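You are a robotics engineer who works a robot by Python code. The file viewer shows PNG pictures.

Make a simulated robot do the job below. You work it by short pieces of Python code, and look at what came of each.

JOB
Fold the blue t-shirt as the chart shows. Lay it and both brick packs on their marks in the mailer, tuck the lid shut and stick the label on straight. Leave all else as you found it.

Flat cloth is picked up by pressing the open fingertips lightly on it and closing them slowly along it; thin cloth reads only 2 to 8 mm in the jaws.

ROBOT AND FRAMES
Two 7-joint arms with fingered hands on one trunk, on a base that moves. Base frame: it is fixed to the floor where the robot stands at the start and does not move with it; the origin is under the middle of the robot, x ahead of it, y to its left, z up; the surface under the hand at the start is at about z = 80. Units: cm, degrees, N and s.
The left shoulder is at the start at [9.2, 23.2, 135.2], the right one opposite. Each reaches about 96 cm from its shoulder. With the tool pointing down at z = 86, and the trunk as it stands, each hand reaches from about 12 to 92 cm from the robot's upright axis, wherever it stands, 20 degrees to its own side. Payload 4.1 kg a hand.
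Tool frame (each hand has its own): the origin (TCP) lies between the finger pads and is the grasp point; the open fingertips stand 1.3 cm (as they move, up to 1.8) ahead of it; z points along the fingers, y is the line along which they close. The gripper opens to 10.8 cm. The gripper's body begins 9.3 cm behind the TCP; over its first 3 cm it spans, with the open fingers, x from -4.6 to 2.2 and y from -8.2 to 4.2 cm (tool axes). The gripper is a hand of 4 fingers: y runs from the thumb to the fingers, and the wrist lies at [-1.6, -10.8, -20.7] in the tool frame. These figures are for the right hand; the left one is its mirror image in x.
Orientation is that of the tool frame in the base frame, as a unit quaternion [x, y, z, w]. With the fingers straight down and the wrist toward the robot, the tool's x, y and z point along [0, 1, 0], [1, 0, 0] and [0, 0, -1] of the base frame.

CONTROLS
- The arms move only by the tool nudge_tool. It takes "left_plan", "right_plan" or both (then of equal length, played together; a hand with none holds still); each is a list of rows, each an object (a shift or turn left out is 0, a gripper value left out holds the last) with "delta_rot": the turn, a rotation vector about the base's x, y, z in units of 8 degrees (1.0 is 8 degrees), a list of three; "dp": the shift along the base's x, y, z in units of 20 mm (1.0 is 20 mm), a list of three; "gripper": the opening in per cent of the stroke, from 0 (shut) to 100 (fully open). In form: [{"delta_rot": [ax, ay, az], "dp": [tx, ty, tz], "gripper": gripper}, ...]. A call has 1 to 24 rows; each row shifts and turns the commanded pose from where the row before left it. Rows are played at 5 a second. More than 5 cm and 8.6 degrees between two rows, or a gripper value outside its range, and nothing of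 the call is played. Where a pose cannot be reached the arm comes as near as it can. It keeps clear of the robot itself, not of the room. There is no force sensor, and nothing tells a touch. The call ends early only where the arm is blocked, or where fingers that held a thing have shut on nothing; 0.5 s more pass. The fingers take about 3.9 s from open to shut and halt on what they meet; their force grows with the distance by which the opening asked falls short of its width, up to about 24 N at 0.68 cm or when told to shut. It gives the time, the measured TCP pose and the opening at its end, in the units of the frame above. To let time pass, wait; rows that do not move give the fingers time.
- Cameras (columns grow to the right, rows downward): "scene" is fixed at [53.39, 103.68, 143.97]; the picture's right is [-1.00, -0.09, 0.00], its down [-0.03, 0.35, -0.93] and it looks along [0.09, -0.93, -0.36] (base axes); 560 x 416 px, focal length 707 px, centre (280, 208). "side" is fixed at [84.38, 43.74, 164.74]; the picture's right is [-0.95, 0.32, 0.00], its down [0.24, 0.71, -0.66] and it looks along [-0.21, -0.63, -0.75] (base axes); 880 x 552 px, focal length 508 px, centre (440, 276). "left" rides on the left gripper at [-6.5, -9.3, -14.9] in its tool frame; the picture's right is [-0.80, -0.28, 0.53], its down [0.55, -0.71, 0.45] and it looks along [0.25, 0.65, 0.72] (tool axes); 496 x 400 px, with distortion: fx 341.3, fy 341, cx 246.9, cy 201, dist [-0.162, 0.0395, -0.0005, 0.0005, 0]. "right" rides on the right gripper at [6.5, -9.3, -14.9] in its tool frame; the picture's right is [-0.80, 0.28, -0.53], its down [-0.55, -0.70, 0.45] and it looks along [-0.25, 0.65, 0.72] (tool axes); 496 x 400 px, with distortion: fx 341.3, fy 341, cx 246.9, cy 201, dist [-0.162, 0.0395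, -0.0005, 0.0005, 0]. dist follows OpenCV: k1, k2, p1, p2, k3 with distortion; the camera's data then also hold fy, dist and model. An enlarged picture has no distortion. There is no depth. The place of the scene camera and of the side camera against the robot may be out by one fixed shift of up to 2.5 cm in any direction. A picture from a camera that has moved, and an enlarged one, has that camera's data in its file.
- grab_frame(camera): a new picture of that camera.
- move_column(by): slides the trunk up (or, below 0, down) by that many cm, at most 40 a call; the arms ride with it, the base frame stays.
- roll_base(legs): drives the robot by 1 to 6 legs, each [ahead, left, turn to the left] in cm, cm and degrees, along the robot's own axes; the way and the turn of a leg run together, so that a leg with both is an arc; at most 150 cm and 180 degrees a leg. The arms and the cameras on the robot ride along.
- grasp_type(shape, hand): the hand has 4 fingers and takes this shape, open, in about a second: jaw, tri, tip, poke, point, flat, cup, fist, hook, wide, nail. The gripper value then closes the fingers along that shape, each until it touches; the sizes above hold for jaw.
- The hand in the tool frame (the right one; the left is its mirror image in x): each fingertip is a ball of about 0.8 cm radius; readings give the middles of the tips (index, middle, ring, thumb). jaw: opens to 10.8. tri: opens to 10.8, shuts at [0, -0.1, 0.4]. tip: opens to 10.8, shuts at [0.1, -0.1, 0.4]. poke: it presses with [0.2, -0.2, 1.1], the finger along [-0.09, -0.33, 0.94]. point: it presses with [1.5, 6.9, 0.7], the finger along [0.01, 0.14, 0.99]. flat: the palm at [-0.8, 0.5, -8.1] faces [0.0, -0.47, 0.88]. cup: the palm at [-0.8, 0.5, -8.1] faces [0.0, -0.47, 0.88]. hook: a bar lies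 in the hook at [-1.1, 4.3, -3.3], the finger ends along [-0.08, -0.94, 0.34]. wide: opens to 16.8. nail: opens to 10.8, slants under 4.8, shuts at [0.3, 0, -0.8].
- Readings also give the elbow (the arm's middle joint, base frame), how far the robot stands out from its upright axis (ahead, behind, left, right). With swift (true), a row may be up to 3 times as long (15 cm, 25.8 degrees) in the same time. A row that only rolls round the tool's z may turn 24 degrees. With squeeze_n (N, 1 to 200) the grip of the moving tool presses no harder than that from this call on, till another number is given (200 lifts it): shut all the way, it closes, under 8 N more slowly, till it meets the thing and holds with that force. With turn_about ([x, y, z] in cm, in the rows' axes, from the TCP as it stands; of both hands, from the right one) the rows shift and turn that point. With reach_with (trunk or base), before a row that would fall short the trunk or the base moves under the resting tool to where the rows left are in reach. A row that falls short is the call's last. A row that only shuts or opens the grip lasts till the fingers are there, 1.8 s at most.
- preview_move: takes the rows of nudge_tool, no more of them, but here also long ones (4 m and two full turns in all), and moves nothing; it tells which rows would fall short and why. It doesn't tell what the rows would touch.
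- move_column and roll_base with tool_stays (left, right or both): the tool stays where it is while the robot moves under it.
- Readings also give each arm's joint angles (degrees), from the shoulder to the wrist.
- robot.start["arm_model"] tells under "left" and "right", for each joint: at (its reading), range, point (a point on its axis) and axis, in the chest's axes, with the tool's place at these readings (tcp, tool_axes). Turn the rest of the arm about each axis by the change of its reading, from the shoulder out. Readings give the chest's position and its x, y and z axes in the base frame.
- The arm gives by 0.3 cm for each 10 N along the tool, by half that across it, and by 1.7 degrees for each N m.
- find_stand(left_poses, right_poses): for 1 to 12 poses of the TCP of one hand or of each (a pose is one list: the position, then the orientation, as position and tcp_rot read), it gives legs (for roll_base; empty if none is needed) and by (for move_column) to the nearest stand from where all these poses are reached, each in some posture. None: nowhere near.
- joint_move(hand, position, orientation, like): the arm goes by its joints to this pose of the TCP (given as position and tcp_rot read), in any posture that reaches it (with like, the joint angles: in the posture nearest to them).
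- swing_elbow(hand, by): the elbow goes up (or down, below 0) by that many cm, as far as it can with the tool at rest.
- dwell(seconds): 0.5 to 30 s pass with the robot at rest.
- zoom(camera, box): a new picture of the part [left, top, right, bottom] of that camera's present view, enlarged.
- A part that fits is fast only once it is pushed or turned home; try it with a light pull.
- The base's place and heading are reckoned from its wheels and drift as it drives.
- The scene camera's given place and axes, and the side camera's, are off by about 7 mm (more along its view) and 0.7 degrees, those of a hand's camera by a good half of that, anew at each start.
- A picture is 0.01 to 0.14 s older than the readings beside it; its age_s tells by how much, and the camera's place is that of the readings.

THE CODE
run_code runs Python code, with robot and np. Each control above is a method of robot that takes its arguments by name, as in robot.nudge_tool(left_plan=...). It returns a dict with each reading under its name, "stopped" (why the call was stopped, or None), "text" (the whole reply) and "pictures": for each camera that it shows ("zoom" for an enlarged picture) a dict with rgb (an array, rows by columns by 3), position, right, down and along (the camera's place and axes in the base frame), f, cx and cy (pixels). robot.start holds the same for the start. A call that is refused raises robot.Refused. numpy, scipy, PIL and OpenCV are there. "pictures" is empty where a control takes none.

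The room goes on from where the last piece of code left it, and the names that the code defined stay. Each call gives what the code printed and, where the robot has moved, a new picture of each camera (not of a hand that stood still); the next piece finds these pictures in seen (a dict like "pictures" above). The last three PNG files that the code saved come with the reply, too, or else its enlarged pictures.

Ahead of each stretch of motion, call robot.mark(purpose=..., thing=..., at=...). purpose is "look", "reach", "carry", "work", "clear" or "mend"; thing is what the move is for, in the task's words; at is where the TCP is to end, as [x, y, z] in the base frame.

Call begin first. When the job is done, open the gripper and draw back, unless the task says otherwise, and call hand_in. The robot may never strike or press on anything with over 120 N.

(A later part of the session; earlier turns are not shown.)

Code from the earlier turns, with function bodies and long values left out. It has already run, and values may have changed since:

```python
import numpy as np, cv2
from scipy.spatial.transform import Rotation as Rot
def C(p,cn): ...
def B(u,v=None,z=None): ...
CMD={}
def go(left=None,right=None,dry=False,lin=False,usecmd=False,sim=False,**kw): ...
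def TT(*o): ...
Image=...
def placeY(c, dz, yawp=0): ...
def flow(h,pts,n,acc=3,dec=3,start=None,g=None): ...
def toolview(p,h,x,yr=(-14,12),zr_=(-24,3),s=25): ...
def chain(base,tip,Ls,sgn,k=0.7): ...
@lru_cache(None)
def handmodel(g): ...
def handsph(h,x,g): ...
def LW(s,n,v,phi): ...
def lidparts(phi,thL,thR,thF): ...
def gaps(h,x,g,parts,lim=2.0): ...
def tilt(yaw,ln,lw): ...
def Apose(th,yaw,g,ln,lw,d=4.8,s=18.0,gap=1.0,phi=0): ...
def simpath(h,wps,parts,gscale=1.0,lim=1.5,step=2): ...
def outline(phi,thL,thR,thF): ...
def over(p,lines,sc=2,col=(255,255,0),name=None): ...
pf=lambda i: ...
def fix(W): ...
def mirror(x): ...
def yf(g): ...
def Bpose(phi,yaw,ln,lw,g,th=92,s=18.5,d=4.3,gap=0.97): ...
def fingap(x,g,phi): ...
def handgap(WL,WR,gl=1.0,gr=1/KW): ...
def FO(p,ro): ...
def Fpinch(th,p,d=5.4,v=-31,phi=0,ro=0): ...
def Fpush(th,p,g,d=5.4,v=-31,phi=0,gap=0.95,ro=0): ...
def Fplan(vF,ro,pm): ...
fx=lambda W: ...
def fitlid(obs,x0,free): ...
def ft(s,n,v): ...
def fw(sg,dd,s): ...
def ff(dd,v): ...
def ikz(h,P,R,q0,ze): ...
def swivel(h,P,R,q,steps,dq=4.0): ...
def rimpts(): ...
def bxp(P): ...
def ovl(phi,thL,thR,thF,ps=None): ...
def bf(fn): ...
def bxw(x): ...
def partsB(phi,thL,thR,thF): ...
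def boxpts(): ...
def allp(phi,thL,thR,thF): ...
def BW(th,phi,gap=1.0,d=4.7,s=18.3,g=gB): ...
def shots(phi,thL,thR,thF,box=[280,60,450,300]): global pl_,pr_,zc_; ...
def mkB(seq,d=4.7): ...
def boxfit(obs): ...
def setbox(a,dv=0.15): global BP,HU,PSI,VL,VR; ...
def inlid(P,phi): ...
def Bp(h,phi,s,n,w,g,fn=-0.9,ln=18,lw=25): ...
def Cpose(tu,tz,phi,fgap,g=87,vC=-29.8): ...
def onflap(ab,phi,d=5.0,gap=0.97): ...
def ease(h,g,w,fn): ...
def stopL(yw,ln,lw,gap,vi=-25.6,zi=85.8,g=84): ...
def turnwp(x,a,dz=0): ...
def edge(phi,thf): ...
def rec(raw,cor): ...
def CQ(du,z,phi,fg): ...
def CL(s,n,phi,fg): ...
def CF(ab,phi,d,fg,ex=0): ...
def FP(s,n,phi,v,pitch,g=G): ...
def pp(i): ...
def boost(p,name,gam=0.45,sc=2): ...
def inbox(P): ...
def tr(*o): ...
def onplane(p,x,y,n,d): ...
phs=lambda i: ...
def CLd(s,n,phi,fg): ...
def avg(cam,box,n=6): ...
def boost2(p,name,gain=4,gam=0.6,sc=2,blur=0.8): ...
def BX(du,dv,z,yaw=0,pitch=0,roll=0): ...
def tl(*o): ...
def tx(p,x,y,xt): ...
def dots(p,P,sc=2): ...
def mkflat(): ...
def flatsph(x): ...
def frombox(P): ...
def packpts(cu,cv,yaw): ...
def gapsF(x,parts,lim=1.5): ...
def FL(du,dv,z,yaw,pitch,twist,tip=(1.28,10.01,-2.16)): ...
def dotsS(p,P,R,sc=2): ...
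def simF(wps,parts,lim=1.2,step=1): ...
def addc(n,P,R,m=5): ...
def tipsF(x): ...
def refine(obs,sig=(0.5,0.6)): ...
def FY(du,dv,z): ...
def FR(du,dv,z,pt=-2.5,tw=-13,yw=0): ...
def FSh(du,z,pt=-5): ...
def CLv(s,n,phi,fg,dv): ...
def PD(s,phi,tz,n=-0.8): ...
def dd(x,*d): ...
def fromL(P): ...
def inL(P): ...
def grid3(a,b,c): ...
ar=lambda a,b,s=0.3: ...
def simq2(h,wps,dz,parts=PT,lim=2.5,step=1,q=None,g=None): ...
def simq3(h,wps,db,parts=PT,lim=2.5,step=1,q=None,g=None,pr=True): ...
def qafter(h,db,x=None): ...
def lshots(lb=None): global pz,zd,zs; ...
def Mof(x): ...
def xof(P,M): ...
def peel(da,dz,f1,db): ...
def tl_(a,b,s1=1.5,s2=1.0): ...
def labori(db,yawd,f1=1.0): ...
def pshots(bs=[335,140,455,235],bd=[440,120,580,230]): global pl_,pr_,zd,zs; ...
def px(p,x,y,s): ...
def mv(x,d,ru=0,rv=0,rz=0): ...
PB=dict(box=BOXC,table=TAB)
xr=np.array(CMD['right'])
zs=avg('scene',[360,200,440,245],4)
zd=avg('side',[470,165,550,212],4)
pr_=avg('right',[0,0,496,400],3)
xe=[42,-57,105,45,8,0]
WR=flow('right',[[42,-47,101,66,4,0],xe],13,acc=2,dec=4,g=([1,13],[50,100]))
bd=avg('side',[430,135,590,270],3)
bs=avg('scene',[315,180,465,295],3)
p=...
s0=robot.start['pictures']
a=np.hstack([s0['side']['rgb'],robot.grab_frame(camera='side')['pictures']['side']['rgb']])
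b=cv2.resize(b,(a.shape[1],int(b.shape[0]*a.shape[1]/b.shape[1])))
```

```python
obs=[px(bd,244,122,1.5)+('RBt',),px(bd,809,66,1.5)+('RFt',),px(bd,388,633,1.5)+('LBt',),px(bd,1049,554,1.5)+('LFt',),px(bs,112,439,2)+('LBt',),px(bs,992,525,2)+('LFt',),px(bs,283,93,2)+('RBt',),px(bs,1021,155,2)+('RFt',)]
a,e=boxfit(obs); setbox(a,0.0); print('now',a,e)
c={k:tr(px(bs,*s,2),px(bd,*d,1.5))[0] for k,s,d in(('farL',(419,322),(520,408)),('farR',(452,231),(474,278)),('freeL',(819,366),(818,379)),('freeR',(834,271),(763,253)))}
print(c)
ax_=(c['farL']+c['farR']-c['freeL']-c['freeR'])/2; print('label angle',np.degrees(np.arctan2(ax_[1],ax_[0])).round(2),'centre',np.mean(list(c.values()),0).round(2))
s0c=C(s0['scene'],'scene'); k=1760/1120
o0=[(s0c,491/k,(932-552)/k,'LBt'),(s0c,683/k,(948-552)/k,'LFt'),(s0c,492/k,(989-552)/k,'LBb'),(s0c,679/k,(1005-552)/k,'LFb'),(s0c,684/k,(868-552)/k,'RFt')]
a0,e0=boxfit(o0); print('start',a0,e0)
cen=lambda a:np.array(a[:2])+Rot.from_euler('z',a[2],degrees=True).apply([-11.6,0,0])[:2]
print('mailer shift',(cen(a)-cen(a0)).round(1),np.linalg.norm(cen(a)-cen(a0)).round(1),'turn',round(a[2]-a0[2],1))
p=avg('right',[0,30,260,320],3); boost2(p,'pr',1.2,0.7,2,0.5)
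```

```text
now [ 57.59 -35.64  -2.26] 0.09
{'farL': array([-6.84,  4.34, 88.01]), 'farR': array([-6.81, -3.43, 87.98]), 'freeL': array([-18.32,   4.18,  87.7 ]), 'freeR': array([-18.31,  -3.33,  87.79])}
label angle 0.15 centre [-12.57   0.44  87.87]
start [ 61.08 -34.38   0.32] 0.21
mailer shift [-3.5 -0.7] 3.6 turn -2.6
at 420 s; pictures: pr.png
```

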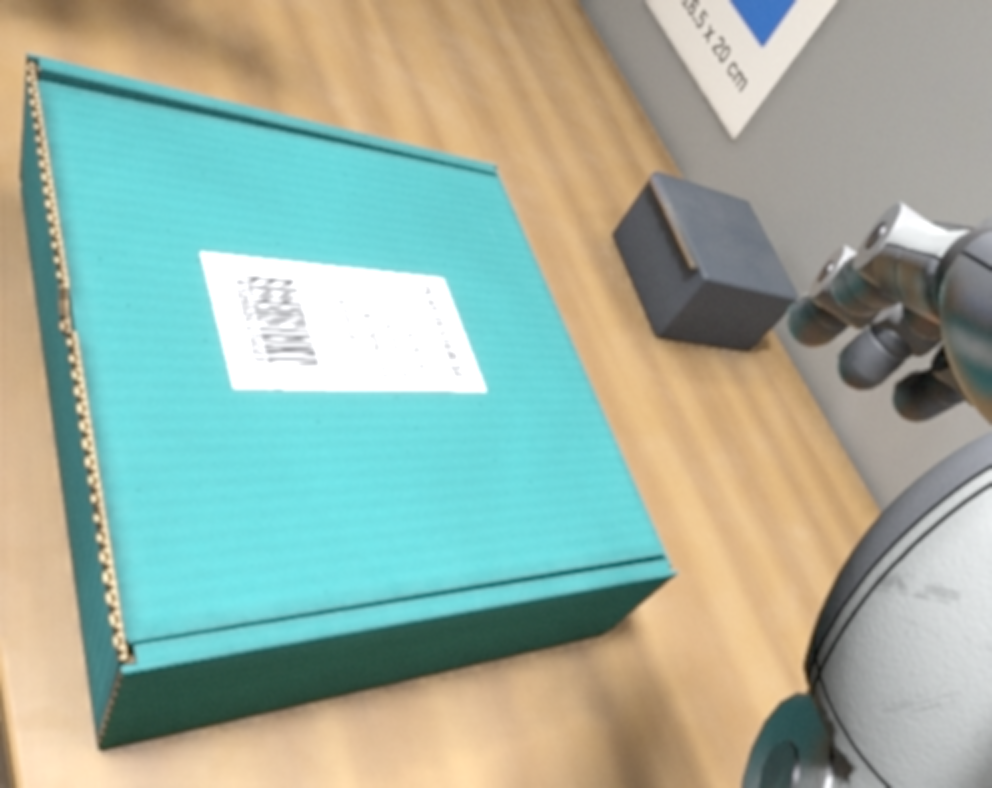

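Request:
hand_in()

```text
Handed in.
```

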